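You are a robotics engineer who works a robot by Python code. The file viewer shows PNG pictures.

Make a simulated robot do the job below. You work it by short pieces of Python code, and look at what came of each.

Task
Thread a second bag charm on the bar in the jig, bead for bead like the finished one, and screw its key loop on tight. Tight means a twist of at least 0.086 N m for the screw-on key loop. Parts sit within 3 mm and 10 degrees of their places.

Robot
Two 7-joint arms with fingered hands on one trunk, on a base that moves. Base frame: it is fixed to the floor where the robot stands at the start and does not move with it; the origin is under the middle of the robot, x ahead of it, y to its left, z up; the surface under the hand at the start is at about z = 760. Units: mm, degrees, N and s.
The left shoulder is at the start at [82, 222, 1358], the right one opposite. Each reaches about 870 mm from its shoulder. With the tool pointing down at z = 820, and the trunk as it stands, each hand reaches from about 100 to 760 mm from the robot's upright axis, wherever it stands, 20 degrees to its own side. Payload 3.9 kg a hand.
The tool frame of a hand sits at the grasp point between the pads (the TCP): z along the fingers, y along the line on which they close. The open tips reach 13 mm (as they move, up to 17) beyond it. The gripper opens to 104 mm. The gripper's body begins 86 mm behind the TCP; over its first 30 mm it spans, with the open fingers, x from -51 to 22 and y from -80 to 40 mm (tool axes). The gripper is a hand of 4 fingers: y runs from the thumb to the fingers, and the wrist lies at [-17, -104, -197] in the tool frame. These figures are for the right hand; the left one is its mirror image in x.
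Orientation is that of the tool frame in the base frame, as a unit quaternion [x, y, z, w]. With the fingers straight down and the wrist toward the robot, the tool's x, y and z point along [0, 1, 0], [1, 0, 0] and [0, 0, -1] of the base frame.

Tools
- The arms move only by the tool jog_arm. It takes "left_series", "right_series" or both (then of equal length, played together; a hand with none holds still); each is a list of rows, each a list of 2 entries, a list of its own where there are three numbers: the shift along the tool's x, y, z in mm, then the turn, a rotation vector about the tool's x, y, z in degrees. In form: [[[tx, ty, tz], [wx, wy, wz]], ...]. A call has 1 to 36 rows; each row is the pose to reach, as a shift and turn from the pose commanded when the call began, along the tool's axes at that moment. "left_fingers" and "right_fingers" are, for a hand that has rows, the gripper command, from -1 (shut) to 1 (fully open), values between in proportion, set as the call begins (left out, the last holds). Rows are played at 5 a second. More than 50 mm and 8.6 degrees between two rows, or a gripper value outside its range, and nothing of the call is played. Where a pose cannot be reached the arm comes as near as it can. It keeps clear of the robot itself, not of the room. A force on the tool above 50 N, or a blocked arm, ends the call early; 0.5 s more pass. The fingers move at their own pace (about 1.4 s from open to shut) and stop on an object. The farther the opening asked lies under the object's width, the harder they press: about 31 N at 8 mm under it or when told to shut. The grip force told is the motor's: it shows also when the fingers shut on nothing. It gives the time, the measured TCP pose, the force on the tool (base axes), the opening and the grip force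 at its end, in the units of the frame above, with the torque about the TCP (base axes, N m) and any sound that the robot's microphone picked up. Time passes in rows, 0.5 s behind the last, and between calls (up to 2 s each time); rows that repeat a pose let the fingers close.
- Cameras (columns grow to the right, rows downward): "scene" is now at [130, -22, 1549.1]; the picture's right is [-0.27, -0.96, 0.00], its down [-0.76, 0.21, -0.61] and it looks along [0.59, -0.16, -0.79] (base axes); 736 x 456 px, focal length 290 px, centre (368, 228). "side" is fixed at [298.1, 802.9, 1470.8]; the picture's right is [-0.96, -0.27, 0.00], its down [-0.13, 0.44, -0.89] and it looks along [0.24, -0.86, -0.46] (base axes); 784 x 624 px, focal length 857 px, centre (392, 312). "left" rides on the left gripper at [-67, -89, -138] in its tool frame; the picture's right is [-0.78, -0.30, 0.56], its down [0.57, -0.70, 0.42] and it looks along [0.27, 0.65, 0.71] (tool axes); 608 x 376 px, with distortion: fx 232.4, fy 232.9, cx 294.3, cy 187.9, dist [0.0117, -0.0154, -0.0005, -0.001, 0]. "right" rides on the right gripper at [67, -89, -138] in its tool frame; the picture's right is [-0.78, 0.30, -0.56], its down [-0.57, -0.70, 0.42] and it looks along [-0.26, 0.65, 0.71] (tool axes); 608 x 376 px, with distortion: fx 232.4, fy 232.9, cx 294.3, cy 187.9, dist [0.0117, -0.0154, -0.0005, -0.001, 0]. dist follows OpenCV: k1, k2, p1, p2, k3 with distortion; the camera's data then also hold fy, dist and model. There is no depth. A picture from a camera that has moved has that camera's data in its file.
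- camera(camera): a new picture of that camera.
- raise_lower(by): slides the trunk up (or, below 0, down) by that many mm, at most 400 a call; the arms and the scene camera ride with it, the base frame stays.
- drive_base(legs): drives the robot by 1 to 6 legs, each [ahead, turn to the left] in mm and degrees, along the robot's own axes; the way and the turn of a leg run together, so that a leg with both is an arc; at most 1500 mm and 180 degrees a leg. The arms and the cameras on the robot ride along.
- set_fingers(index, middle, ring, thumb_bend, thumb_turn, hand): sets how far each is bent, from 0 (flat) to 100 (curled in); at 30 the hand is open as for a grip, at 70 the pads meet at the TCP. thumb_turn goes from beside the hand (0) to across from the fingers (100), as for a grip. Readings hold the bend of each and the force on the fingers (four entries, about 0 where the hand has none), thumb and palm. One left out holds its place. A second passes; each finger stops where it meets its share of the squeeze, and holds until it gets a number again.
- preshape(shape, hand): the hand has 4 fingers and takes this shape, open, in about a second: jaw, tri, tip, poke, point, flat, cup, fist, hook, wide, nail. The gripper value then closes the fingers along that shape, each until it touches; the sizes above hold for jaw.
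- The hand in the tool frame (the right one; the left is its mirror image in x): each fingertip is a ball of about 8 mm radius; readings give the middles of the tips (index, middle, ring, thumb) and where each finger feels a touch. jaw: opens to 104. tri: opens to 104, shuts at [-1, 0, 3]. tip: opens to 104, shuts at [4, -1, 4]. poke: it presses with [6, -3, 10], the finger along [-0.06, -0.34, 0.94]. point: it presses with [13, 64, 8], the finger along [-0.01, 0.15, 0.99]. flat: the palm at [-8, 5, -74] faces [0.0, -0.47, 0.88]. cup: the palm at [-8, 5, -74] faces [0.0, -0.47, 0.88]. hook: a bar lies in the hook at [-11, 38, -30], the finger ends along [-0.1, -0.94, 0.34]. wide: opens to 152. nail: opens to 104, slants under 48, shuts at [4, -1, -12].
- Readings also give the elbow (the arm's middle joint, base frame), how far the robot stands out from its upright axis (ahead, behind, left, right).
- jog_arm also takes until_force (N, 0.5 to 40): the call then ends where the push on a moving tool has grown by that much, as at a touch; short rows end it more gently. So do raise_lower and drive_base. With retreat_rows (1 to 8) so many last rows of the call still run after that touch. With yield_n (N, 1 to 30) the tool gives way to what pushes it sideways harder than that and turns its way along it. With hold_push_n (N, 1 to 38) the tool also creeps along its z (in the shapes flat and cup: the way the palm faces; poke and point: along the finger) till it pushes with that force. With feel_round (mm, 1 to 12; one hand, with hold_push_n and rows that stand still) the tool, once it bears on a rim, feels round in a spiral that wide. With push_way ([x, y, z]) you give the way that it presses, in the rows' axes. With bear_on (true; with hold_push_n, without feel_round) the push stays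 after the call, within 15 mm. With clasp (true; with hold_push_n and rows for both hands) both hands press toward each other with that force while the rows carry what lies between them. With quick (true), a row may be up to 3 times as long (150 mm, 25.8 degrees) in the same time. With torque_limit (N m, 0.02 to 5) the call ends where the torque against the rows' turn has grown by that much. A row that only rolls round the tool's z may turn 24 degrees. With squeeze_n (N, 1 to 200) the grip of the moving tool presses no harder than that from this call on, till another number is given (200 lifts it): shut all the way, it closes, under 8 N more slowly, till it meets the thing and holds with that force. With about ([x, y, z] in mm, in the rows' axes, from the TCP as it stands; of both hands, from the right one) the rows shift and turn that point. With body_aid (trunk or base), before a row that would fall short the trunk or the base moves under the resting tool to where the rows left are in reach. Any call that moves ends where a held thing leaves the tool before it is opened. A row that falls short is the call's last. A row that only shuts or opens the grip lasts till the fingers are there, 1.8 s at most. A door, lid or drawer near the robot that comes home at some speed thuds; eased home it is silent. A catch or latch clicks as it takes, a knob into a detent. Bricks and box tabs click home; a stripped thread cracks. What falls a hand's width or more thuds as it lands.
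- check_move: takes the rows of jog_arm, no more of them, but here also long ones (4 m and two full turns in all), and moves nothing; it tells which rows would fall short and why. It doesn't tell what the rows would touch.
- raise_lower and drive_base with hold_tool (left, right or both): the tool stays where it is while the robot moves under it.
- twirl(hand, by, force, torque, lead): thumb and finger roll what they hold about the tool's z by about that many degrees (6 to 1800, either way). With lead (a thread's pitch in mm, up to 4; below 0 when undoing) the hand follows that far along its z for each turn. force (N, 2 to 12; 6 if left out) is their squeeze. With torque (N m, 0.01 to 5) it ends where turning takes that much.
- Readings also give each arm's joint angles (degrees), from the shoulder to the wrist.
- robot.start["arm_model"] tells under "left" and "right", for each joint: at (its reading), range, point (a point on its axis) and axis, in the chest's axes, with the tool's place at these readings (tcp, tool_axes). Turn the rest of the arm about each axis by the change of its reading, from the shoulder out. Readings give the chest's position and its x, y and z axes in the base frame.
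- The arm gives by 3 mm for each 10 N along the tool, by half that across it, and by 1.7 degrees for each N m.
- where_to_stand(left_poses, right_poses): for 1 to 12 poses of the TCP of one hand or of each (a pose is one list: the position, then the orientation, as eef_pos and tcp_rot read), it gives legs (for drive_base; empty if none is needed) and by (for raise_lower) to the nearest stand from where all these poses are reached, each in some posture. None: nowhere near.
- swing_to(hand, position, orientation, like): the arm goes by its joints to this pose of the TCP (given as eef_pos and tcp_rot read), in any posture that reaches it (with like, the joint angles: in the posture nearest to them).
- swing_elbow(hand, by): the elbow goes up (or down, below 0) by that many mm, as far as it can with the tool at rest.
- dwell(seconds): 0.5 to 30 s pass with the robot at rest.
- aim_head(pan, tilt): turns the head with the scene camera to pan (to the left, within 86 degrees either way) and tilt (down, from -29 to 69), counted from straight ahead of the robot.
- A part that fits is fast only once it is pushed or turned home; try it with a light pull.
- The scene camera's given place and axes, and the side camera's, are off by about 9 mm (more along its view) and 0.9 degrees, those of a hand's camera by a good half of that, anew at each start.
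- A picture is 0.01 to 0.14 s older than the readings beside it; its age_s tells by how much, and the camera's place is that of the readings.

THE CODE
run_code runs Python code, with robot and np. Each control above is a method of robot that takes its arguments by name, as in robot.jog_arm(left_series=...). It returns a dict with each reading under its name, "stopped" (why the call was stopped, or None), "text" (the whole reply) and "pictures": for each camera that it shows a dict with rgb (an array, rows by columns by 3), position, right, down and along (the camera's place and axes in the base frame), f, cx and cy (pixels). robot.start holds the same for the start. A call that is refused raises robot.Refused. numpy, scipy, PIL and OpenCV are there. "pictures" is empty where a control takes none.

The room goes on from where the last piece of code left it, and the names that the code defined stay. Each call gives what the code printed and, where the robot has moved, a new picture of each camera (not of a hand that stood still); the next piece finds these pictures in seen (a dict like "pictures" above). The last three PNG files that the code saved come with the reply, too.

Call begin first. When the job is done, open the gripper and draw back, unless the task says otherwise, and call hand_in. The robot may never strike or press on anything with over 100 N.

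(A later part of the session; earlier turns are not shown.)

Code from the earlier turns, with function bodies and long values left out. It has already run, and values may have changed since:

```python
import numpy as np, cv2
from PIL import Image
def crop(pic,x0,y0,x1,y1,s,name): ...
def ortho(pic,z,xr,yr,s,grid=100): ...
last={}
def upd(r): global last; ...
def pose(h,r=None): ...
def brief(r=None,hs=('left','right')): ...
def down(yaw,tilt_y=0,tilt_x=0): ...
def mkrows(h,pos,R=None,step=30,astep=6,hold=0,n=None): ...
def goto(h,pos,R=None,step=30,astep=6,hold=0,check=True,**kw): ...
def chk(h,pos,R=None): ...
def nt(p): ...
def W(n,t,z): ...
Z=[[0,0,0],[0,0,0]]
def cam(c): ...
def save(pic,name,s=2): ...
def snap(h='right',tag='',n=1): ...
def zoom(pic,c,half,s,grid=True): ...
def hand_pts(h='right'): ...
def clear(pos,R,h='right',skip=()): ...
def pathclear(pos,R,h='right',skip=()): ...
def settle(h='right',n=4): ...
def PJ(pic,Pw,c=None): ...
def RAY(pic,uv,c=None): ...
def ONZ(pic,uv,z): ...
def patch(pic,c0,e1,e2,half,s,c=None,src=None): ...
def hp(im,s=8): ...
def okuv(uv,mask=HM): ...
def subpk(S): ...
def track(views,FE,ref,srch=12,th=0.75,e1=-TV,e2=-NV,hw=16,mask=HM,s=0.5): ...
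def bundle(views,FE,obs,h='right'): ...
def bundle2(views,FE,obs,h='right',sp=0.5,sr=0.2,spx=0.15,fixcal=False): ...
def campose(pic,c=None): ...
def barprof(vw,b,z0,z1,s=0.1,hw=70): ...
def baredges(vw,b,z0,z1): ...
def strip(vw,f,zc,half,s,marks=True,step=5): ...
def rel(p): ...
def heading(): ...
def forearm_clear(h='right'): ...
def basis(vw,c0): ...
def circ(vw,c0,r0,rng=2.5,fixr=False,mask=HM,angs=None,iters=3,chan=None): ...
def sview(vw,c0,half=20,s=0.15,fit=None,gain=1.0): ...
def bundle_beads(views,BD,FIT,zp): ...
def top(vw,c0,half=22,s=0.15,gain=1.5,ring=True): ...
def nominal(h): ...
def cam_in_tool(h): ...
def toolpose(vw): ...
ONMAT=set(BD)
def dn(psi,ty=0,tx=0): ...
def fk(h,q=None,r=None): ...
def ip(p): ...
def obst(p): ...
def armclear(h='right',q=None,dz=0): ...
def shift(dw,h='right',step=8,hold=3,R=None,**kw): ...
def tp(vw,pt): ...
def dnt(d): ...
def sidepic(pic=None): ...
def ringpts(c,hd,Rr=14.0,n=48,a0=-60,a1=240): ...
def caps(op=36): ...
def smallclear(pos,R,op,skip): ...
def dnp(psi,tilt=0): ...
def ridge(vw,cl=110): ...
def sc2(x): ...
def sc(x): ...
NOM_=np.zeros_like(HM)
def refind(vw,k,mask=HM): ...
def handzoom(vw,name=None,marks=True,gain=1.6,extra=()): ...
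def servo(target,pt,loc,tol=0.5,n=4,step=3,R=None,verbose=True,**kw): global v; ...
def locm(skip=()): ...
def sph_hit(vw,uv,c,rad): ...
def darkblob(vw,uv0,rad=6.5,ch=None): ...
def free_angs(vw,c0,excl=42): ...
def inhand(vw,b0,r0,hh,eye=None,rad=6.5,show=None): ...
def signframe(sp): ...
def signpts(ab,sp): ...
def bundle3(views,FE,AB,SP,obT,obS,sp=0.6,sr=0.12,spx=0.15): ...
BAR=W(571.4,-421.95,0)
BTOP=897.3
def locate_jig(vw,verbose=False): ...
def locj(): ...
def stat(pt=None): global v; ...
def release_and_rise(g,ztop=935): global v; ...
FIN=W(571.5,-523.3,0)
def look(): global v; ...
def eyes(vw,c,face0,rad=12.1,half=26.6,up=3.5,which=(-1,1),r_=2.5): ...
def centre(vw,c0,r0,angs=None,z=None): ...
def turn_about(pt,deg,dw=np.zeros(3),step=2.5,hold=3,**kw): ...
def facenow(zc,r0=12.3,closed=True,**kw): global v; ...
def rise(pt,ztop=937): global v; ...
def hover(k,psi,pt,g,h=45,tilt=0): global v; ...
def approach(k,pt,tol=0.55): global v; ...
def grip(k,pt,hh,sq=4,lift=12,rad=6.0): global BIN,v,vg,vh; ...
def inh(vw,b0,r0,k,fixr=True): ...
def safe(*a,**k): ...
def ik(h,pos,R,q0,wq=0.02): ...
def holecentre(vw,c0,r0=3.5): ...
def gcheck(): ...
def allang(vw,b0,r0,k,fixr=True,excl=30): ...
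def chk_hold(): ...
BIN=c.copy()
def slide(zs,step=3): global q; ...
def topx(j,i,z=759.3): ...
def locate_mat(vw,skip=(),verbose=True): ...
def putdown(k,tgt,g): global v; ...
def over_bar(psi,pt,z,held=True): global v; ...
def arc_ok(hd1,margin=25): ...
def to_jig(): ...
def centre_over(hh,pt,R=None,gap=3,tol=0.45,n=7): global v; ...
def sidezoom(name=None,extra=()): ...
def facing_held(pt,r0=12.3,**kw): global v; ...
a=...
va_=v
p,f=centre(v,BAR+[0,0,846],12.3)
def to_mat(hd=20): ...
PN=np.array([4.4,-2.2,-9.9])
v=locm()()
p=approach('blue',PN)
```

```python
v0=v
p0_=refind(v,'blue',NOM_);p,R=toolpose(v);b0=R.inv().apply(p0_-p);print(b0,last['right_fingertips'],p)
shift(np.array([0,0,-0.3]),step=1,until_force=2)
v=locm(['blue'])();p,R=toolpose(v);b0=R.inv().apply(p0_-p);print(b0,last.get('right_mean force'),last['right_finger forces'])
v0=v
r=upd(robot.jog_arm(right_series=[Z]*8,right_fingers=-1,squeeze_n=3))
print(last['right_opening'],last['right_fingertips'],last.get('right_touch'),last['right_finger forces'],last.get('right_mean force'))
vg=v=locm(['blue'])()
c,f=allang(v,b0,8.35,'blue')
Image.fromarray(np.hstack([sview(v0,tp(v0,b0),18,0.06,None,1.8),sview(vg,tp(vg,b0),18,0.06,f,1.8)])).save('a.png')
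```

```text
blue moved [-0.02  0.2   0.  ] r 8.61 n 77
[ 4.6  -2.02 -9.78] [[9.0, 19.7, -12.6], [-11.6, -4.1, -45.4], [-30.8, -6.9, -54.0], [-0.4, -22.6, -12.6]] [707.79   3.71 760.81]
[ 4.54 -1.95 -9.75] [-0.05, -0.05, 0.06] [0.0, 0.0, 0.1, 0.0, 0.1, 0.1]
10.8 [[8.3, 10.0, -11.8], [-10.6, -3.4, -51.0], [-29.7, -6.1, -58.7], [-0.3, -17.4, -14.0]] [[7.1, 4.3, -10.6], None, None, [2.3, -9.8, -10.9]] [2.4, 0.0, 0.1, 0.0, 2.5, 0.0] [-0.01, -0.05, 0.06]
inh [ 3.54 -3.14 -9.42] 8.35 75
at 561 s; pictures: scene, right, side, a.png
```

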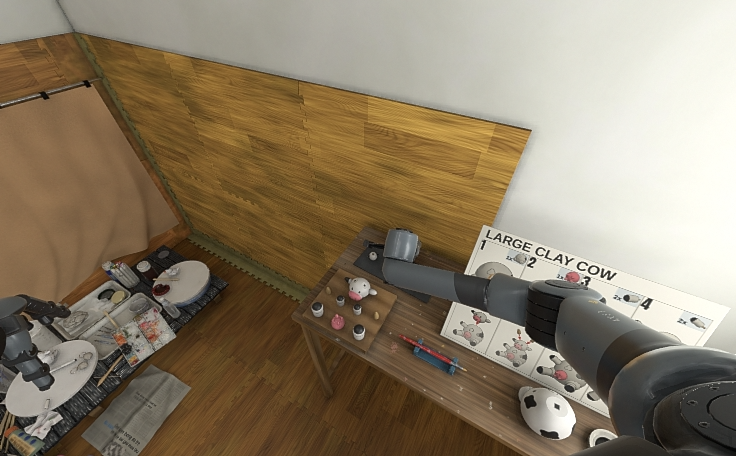

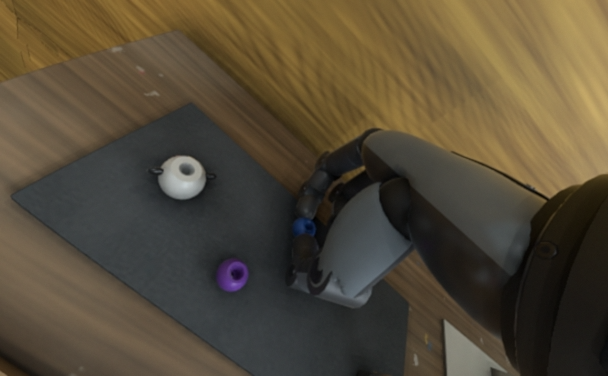

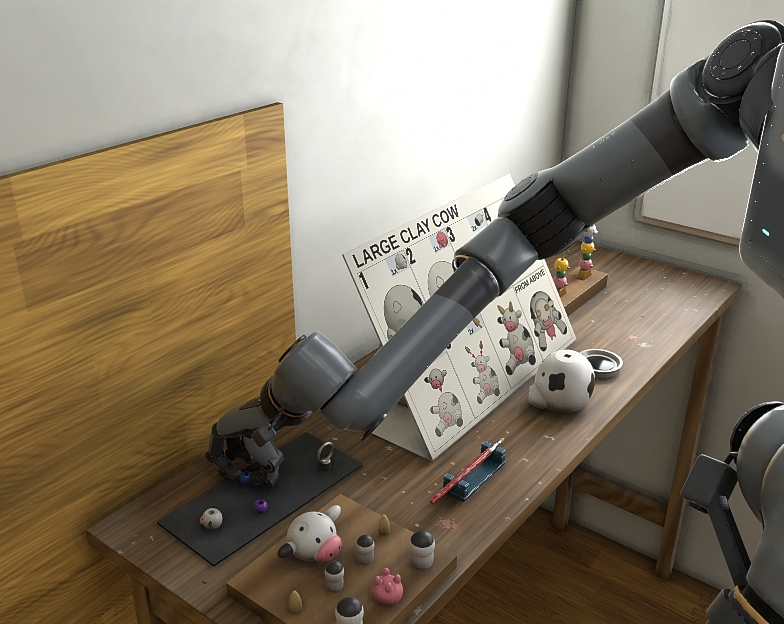

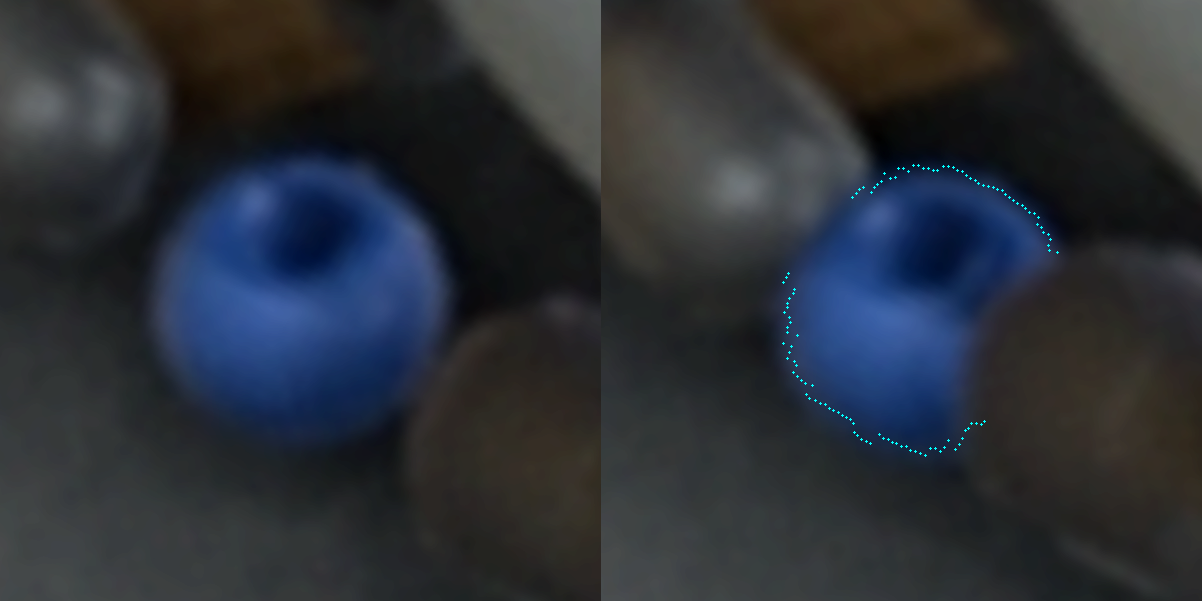

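```python
BIN=c.copy();ONMAT.discard('blue')
shift(np.array([0,0,8.]),step=2);chk_hold()
vh=v=locm()()
c,f=allang(v,BIN,8.35,'blue')
print(last['right_opening'],last['right_fingertips'],last.get('right_touch'),last['right_finger forces'])
shift(np.array([0,0,22.]),step=4);chk_hold()
v=locm()()
c2,f2=allang(v,BIN,8.35,'blue')
print(last['right_opening'],last['right_fingertips'],last.get('right_touch'),last['right_finger forces'])
Image.fromarray(np.hstack([sview(vh,tp(vh,c),18,0.06,f,1.8),sview(v,tp(v,c2),18,0.06,f2,1.8)])).save('a.png')
for k in ('orange','purple','white'): refind(v,k)
```

```text
inh [ 3.62 -3.08 -9.43] 8.35 64
10.8 [[8.3, 10.0, -11.8], [-10.6, -3.4, -51.0], [-29.7, -6.1, -58.7], [-0.3, -17.4, -14.0]] [[6.6, 3.5, -11.1], None, None, [2.7, -10.2, -11.9]] [2.6, 0.0, 0.0, 0.0, 2.5, 0.0]
inh [ 3.69 -3.36 -9.19] 8.35 78
10.8 [[8.3, 10.0, -11.8], [-10.6, -3.4, -51.0], [-29.7, -6.1, -58.7], [-0.3, -17.4, -14.0]] [[6.8, 4.3, -11.0], None, None, [2.4, -10.2, -12.2]] [2.5, 0.1, 0.1, 0.0, 2.6, 0.0]
!! not found orange None
purple moved [-0.12 -0.01  0.  ] r 8.47 n 73
white moved [-0.07  0.05  0.  ] r 12.09 n 74
at 564 s; pictures: scene, right, side, a.png
```

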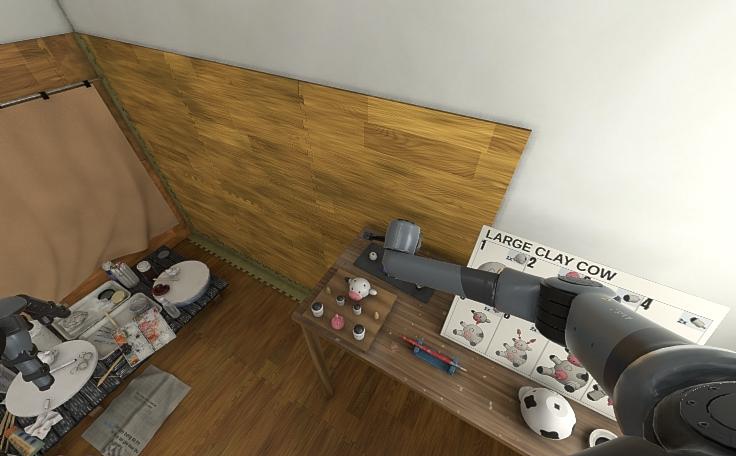

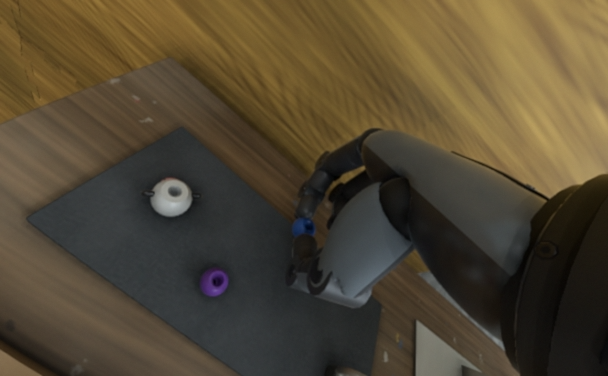

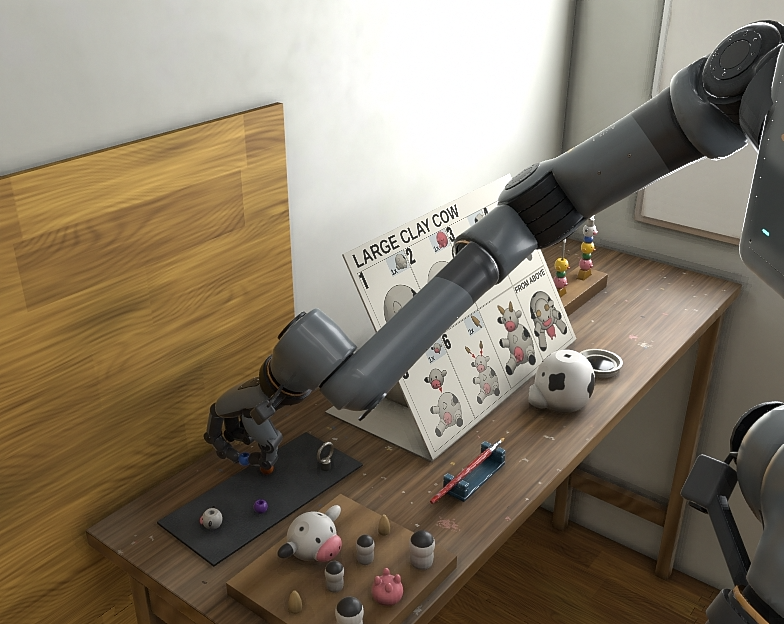

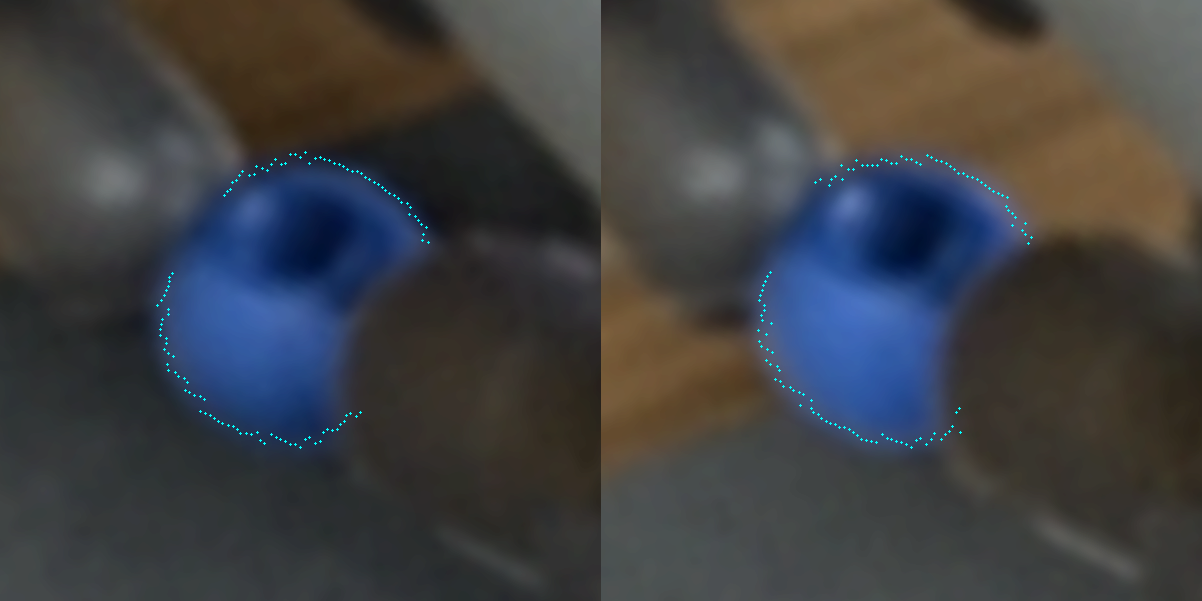

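```python
BIN=np.array([3.9,-3.5,-9.75])
to_jig()
print(last['right_fingertips'],last.get('right_touch'),last['right_finger forces'])
s=snap('right','x',2);handzoom(s,'a.png')
```

```text
!! goto right err [1.43 0.57 3.2 ] 0.0 None
!! goto right err [-3.1  -1.72 -2.6 ] 0.05 None
travel {'sign': 189, 'back': 226, 'cow': 227, 'board': 256} [22.2, 68.7, -52.9, 135.8, 18.0, -79.7, 86.5] [ 452.08 -226.   1158.4 ]
arc clear 36
[-2.5, -0.9, -24.5] [ 467.45 -217.85  947.2 ] {'rwall': 167, 'cow': 225, 'sign': 247, 'table': 300} [2.1, 0.0, 0.0, 0.0, 2.2, 0.0]
[[8.3, 10.0, -11.8], [-10.6, -3.4, -51.0], [-29.7, -6.1, -58.7], [0.6, -17.5, -12.7]] [[6.4, 4.1, -11.4], None, None, [2.6, -9.9, -11.5]] [2.1, 0.0, 0.0, 0.0, 2.2, 0.0]
at 574 s; pictures: scene, right, left, side, a.png
```

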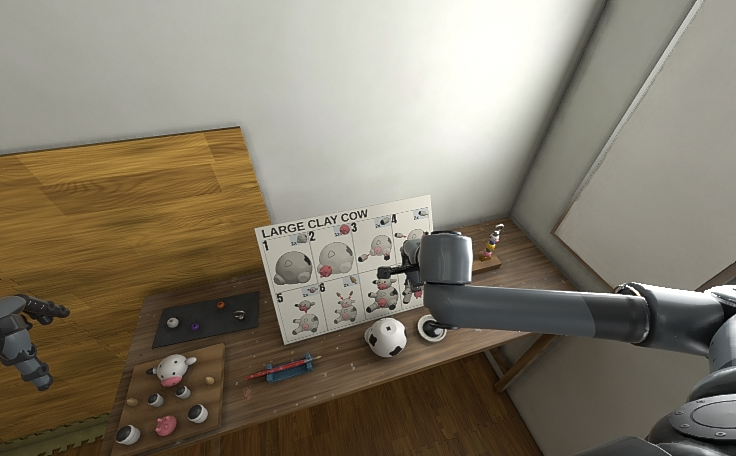

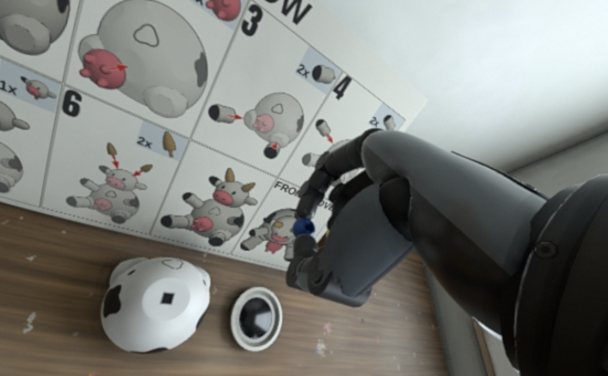

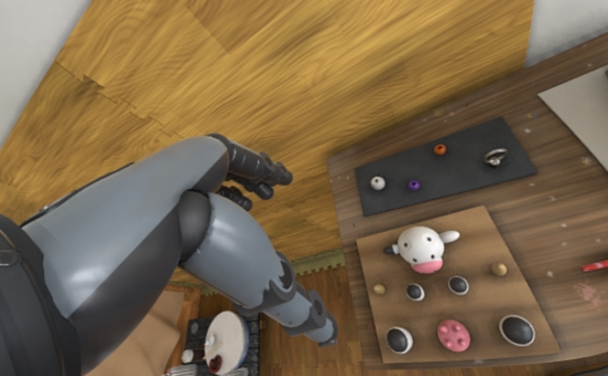

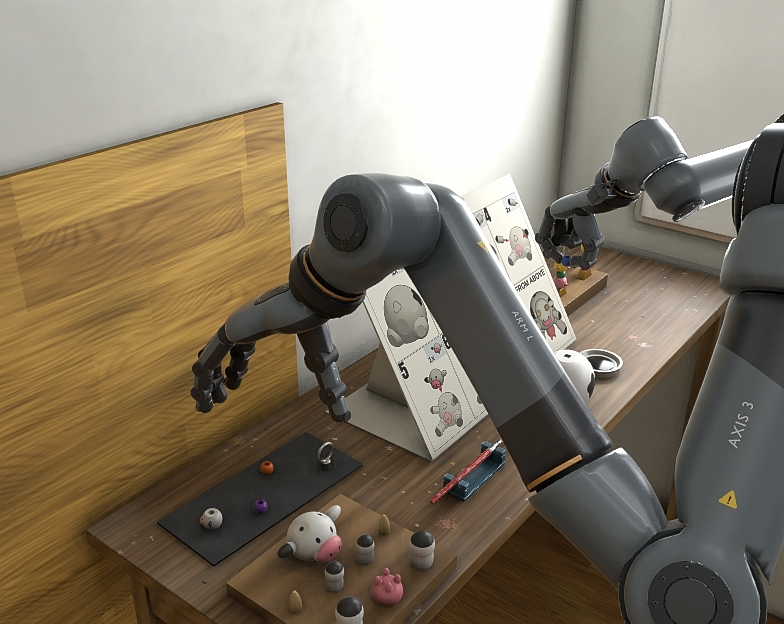

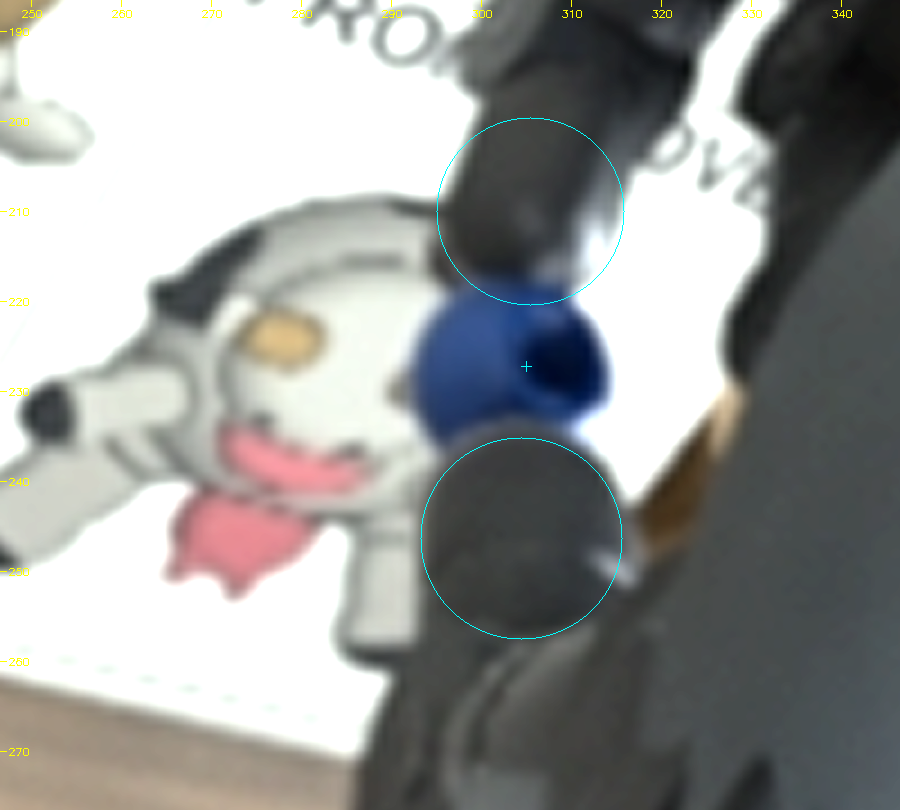

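```python
R=dn(5)
safe(W(495,-425,940),dn(0),step=10,astep=4,margin=10);chk_hold()
safe(BAR+[0,0,935]-R.apply(BIN),R,step=7,astep=3,hold=3,margin=5);chk_hold()
v=locj();print(armclear(),last['right_joint angles'],dnt(tp(v,BIN)-BAR))
print(last['right_fingertips'],last.get('right_touch'),last['right_finger forces'])
c,f=allang(v,BIN,8.35,'blue')
p,Rr=toolpose(v)
uv,hr=darkblob(v,PJ(v,f['c']+Rr.apply([0,0,-6.6])),5.0)
ax=sph_hit(v,uv,f['c'],6.6)-f['c'];ax/=np.linalg.norm(ax);print('axis',np.degrees(Rr.inv().apply(ax)[:2]),hr)
Image.fromarray(np.hstack([sview(vh,tp(vh,c),18,0.06,None,1.8),sview(v,tp(v,c),18,0.06,f,1.8)])).save('a.png')
```

```text
!! goto right err [-2.05 -1.22 -1.8 ] 0.23 None
{'rwall': 152, 'fin': 175, 'sign': 182, 'bar': 199} [28.0, 82.7, -50.0, 102.6, 59.0, -34.8, 33.3] [  2.14   0.74 936.39]
[[8.3, 10.0, -11.8], [-10.6, -3.4, -51.0], [-29.7, -6.1, -58.7], [1.1, -16.5, -12.7]] [[5.5, 5.4, -9.7], None, None, [2.7, -9.7, -11.8]] [2.5, 0.1, 0.1, 0.0, 2.7, 0.0]
inh [ 4.06 -3.53 -9.65] 8.35 90
axis [-1.92 -8.6 ] 3.1707997
at 581 s; pictures: scene, right, side, a.png
```

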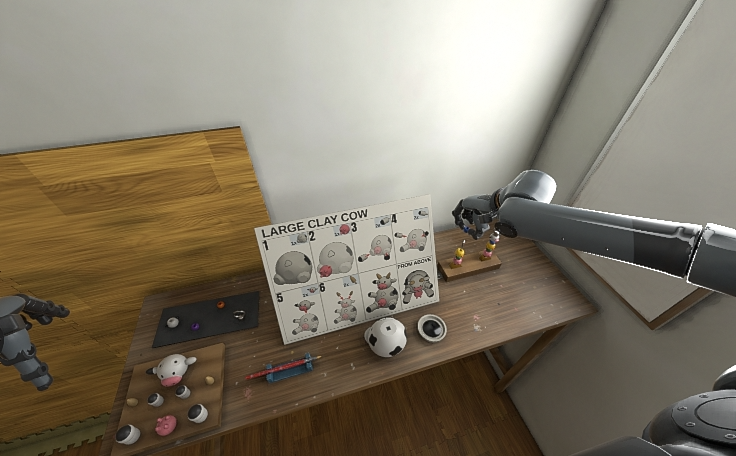

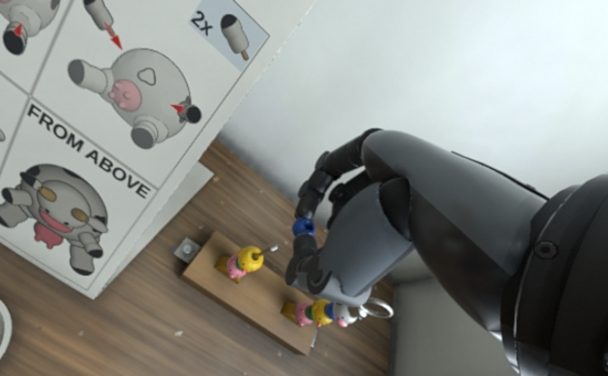

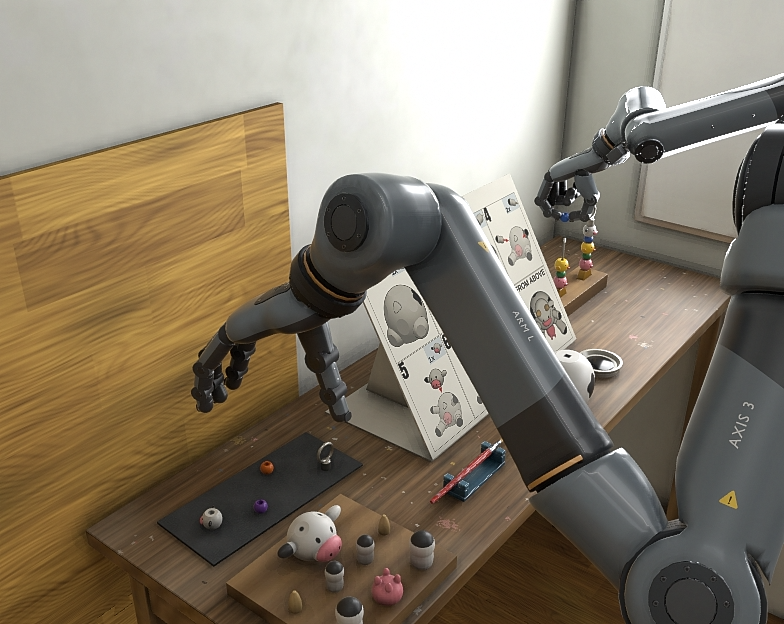

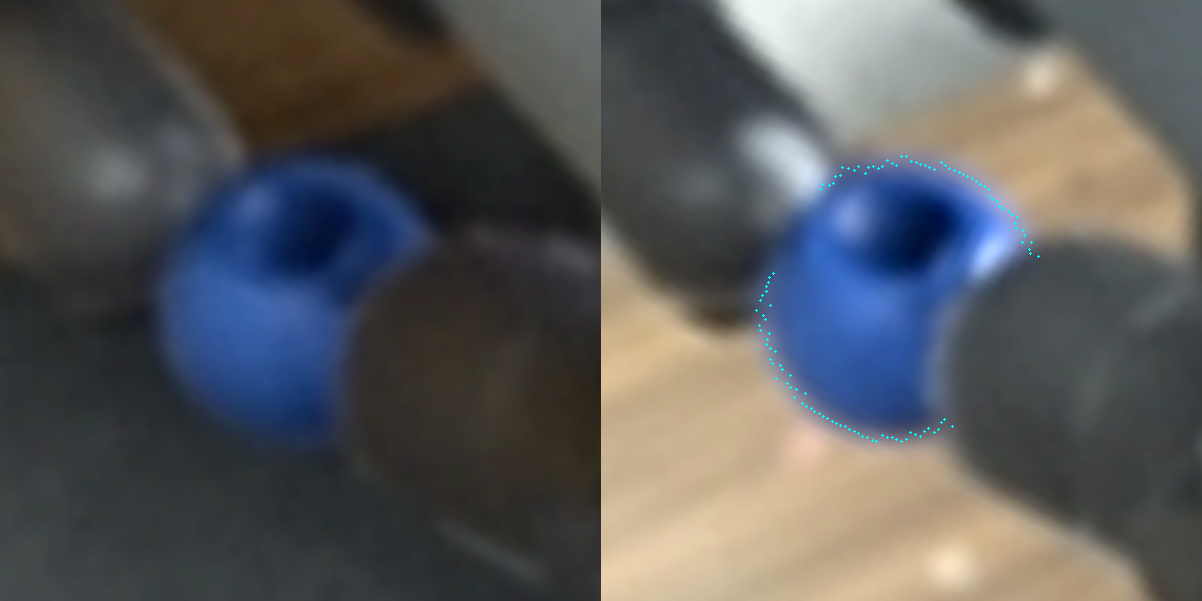

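```python
p,Rr=toolpose(v0);c00=p0_
uv,hr=darkblob(v0,PJ(v0,c00+Rr.apply([0,0,-6.6])),5.0)
ax=sph_hit(v0,uv,c00,6.6)-c00;ax/=np.linalg.norm(ax);print('axis on mat (bias)',np.degrees(Rr.inv().apply(ax)[:2]),hr)
BIN=np.array([4.1,-3.5,-9.7])
centre_over(6.6,BIN)
q=stat()
handzoom(v,'a.png',extra=[BAR+[0,0,BTOP]]);sidezoom('b.png')
```

```text
axis on mat (bias) [-3.28 -8.59] 3.2784402
  err [-0.3   0.32 -0.67]
off [-0.32  0.31] z 906.24 F [0.32, -0.16, -0.29] fingers [2.5, 0.1, 0.1, 0.0, 2.4, 0.0] None
at 584 s; pictures: scene, right, side, a.png, b.png
```

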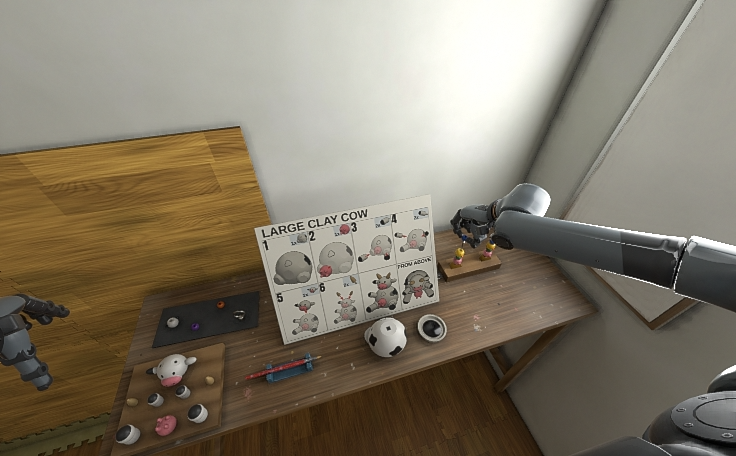

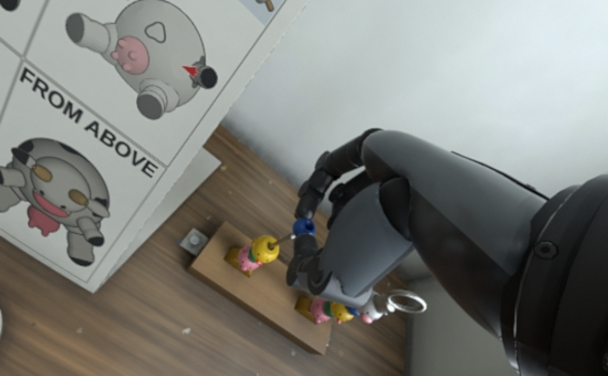

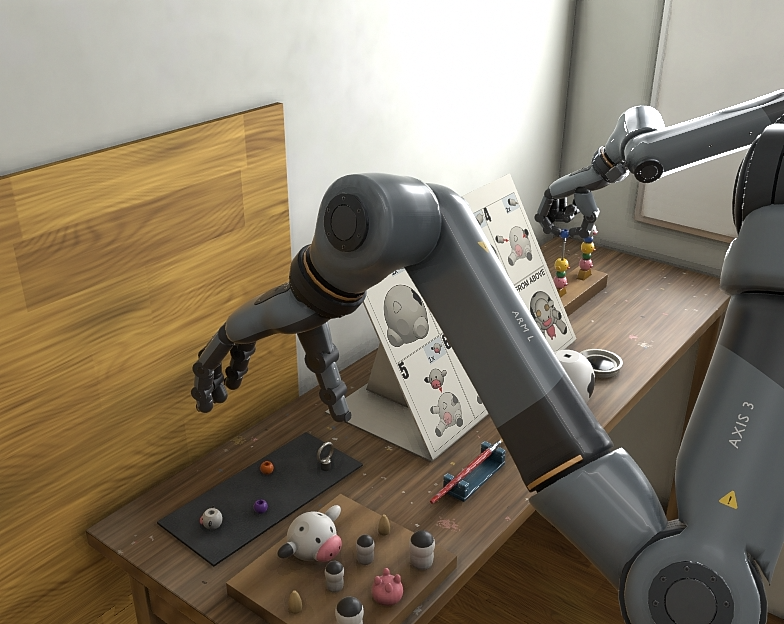

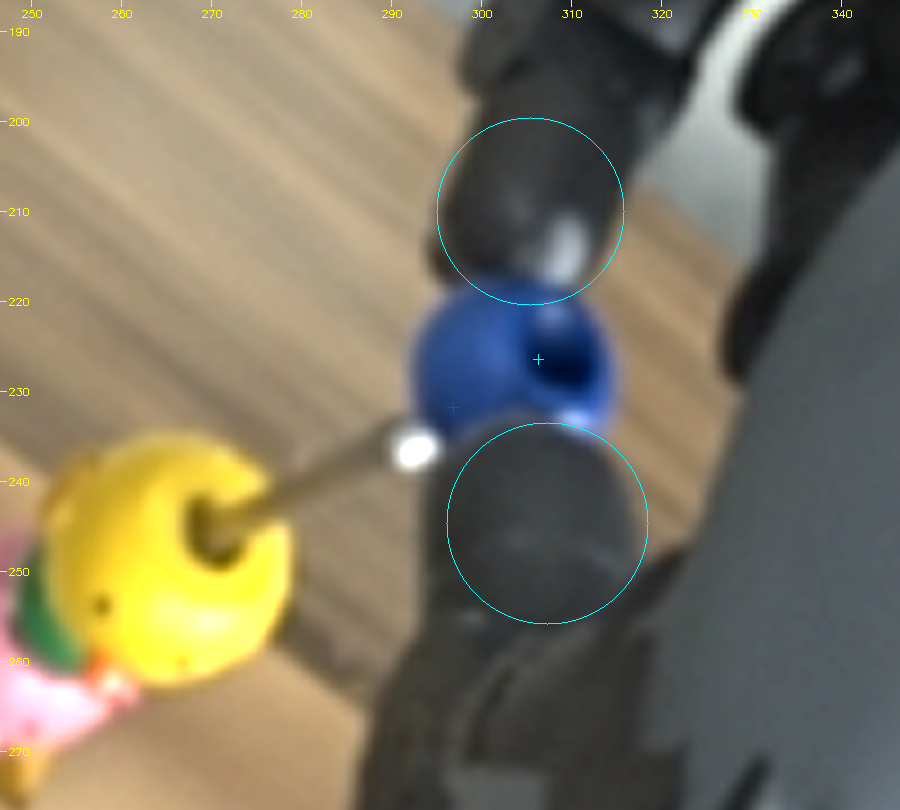

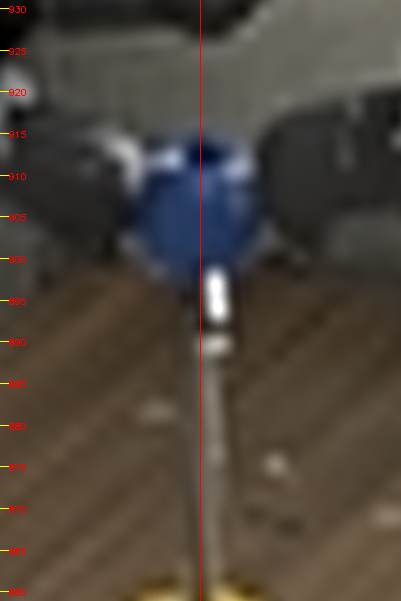

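```python
r=shift(W(0,-0.4,-8),step=1.2,until_force=1.5);q=stat()
if not r['stopped']:
    slide([890,880,872,867])
handzoom(v,'a.png');sidezoom('b.png');print(last['right_fingertips'],last.get('right_touch'))
```

```text
off [ 0.04 -0.8 ] z 898.51 F [0.1, 0.08, -0.15] fingers [2.5, 0.0, 0.0, 0.1, 2.5, 0.0] None
off [-0.45 -0.39] z 890.71 F [-0.04, -0.46, -0.12] fingers [2.5, 0.0, 0.0, 0.1, 2.5, 0.0] None
off [0.5  0.53] z 879.75 F [0.24, -0.07, 0.03] fingers [2.4, 0.0, 0.0, 0.0, 2.5, 0.0] None
off [ 0.27 -0.45] z 871.63 F [0.29, -0.01, 0.09] fingers [2.4, 0.0, 0.0, 0.0, 2.5, 0.0] None
off [-0.71  0.59] z 866.42 F [-0.12, -0.22, 0.1] fingers [2.4, 0.0, 0.0, 0.1, 2.4, 0.0] None
[[8.3, 10.0, -11.8], [-10.6, -3.4, -51.0], [-29.7, -6.1, -58.7], [-0.2, -16.2, -14.4]] [[6.0, 3.6, -10.8], None, None, [1.1, -9.9, -11.6]]
at 593 s; pictures: scene, right, side, a.png, b.png
```

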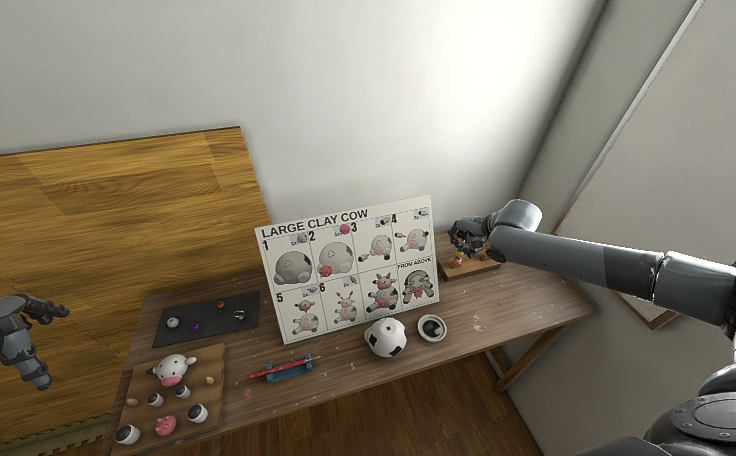

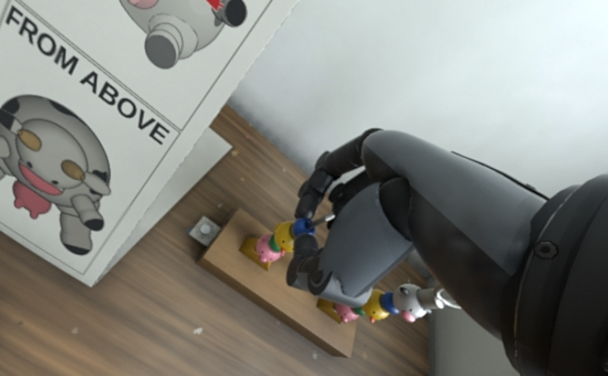

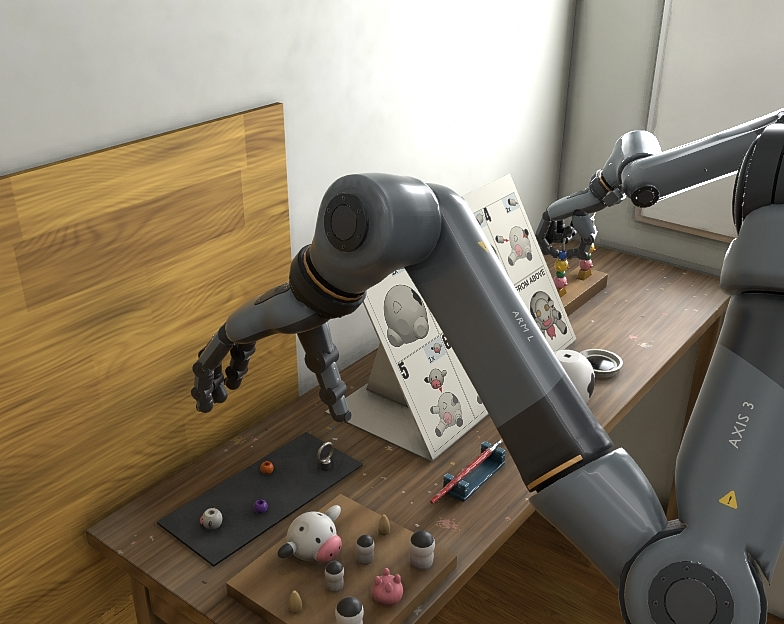

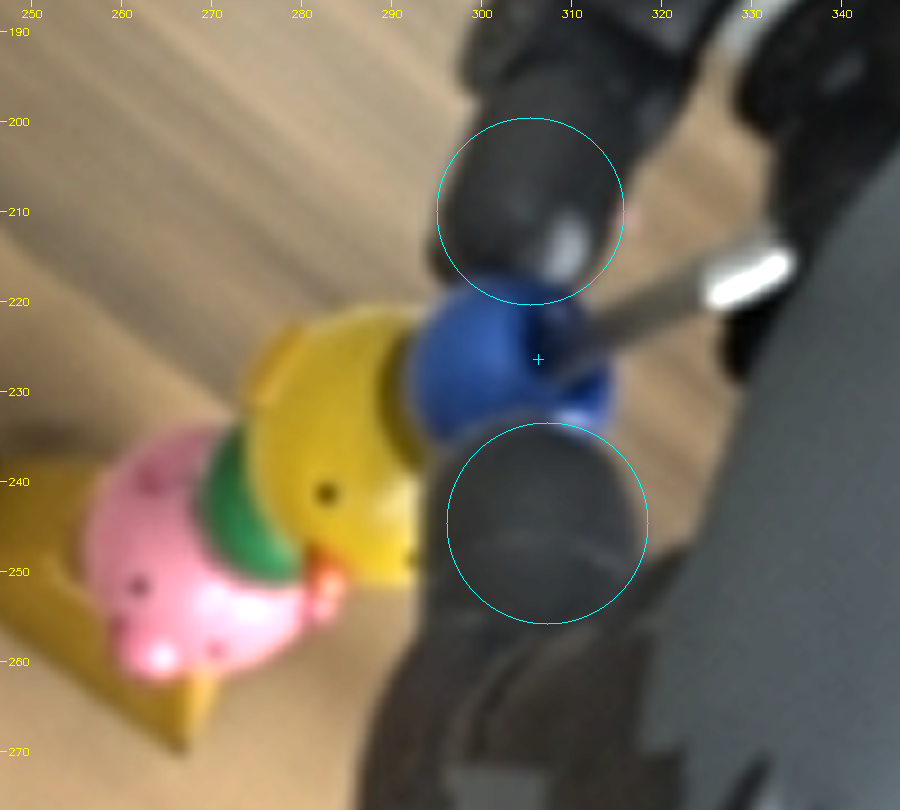

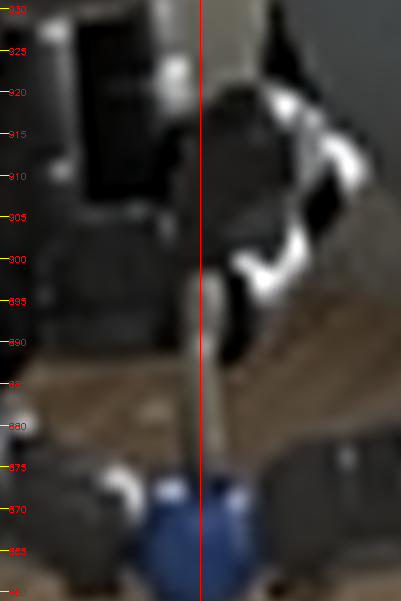

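```python
slide([864.0])
upd(robot.jog_arm(right_series=[Z]*5,right_fingers=-0.53));print(last['right_opening'],last['right_finger forces'])
q=stat()
handzoom(v,'a.png')
rise(BIN,945)
handzoom(v,'b.png')
```

```text
off [-0.36 -0.01] z 864.91 F [0.0, -0.17, -0.01] fingers [2.4, 0.0, 0.1, 0.0, 2.4, 0.0] None
25.2 [0.0, 0.0, 0.0, 0.1, 0.0, 0.1]
off [-0.47 -0.02] z 864.95 F [0.17, -0.07, -0.1] fingers [0.0, 0.0, 0.0, 0.1, 0.0, 0.1] None
risen [  0.35   0.2  945.52]
at 600 s; pictures: scene, right, side, a.png, b.png
```

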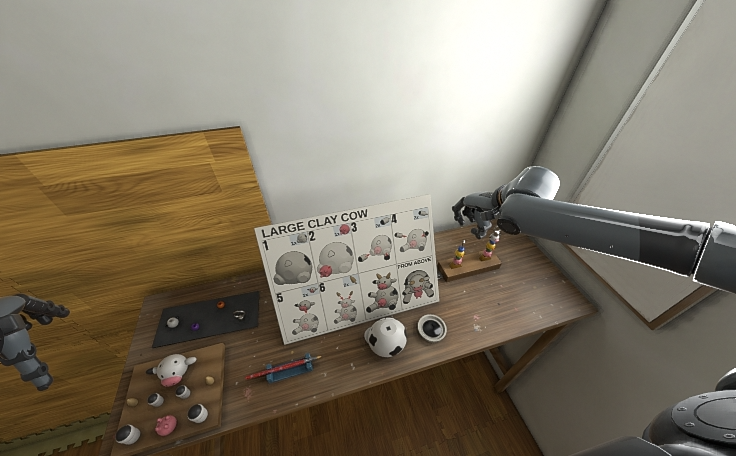

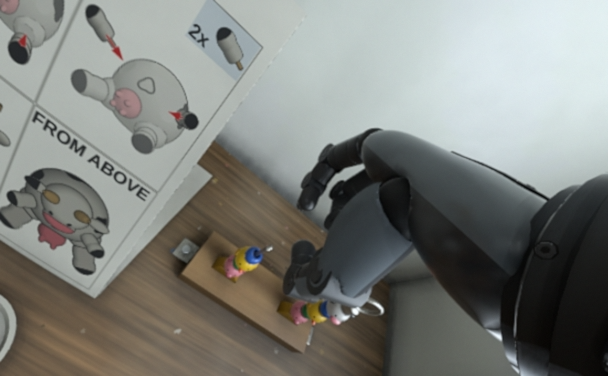

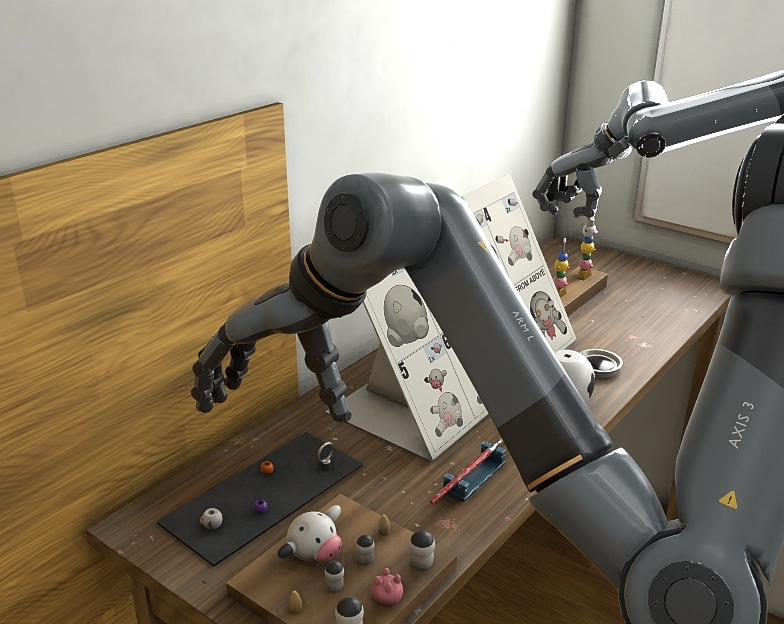

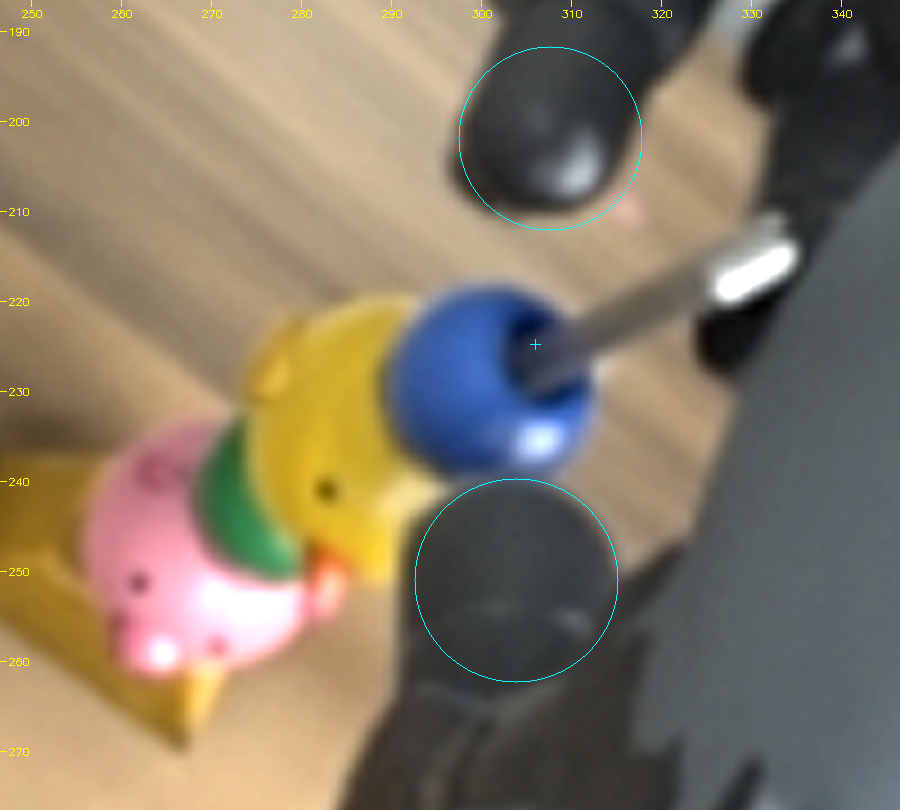

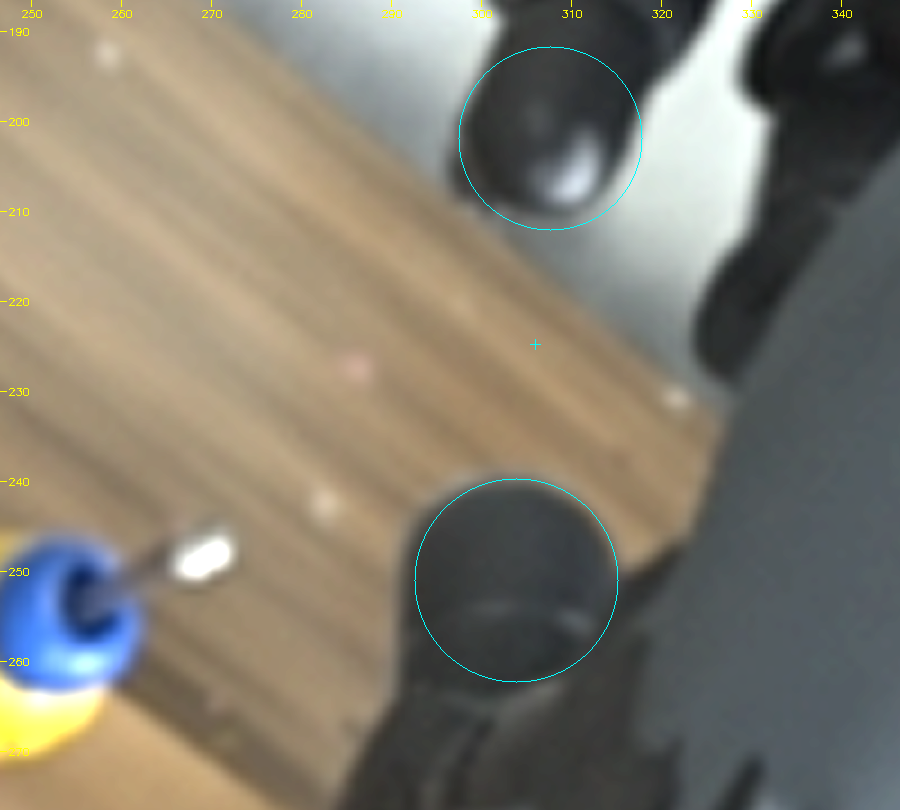

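```python
safe(W(495,-425,950),dn(0),step=12,astep=4,margin=8)
r=upd(robot.preshape(shape='tip',hand='right'))
upd(robot.jog_arm(right_series=[Z]*6,right_fingers=-0.2));print(last['right_opening'])
look()
im=np.hstack([strip(v,BAR,865,(200,450),0.16),strip(v,FIN,865,(200,450),0.16)]);Image.fromarray(im).save('a.png')
```

```text
40.8
jig 15 0 [ 0.67 -0.93 -0.82  0.08  0.06  0.13] med 0.048544639955622415
{'rwall': 122, 'fin': 166, 'table': 185, 'bar': 218}
at 609 s; pictures: scene, right, side, a.png
```

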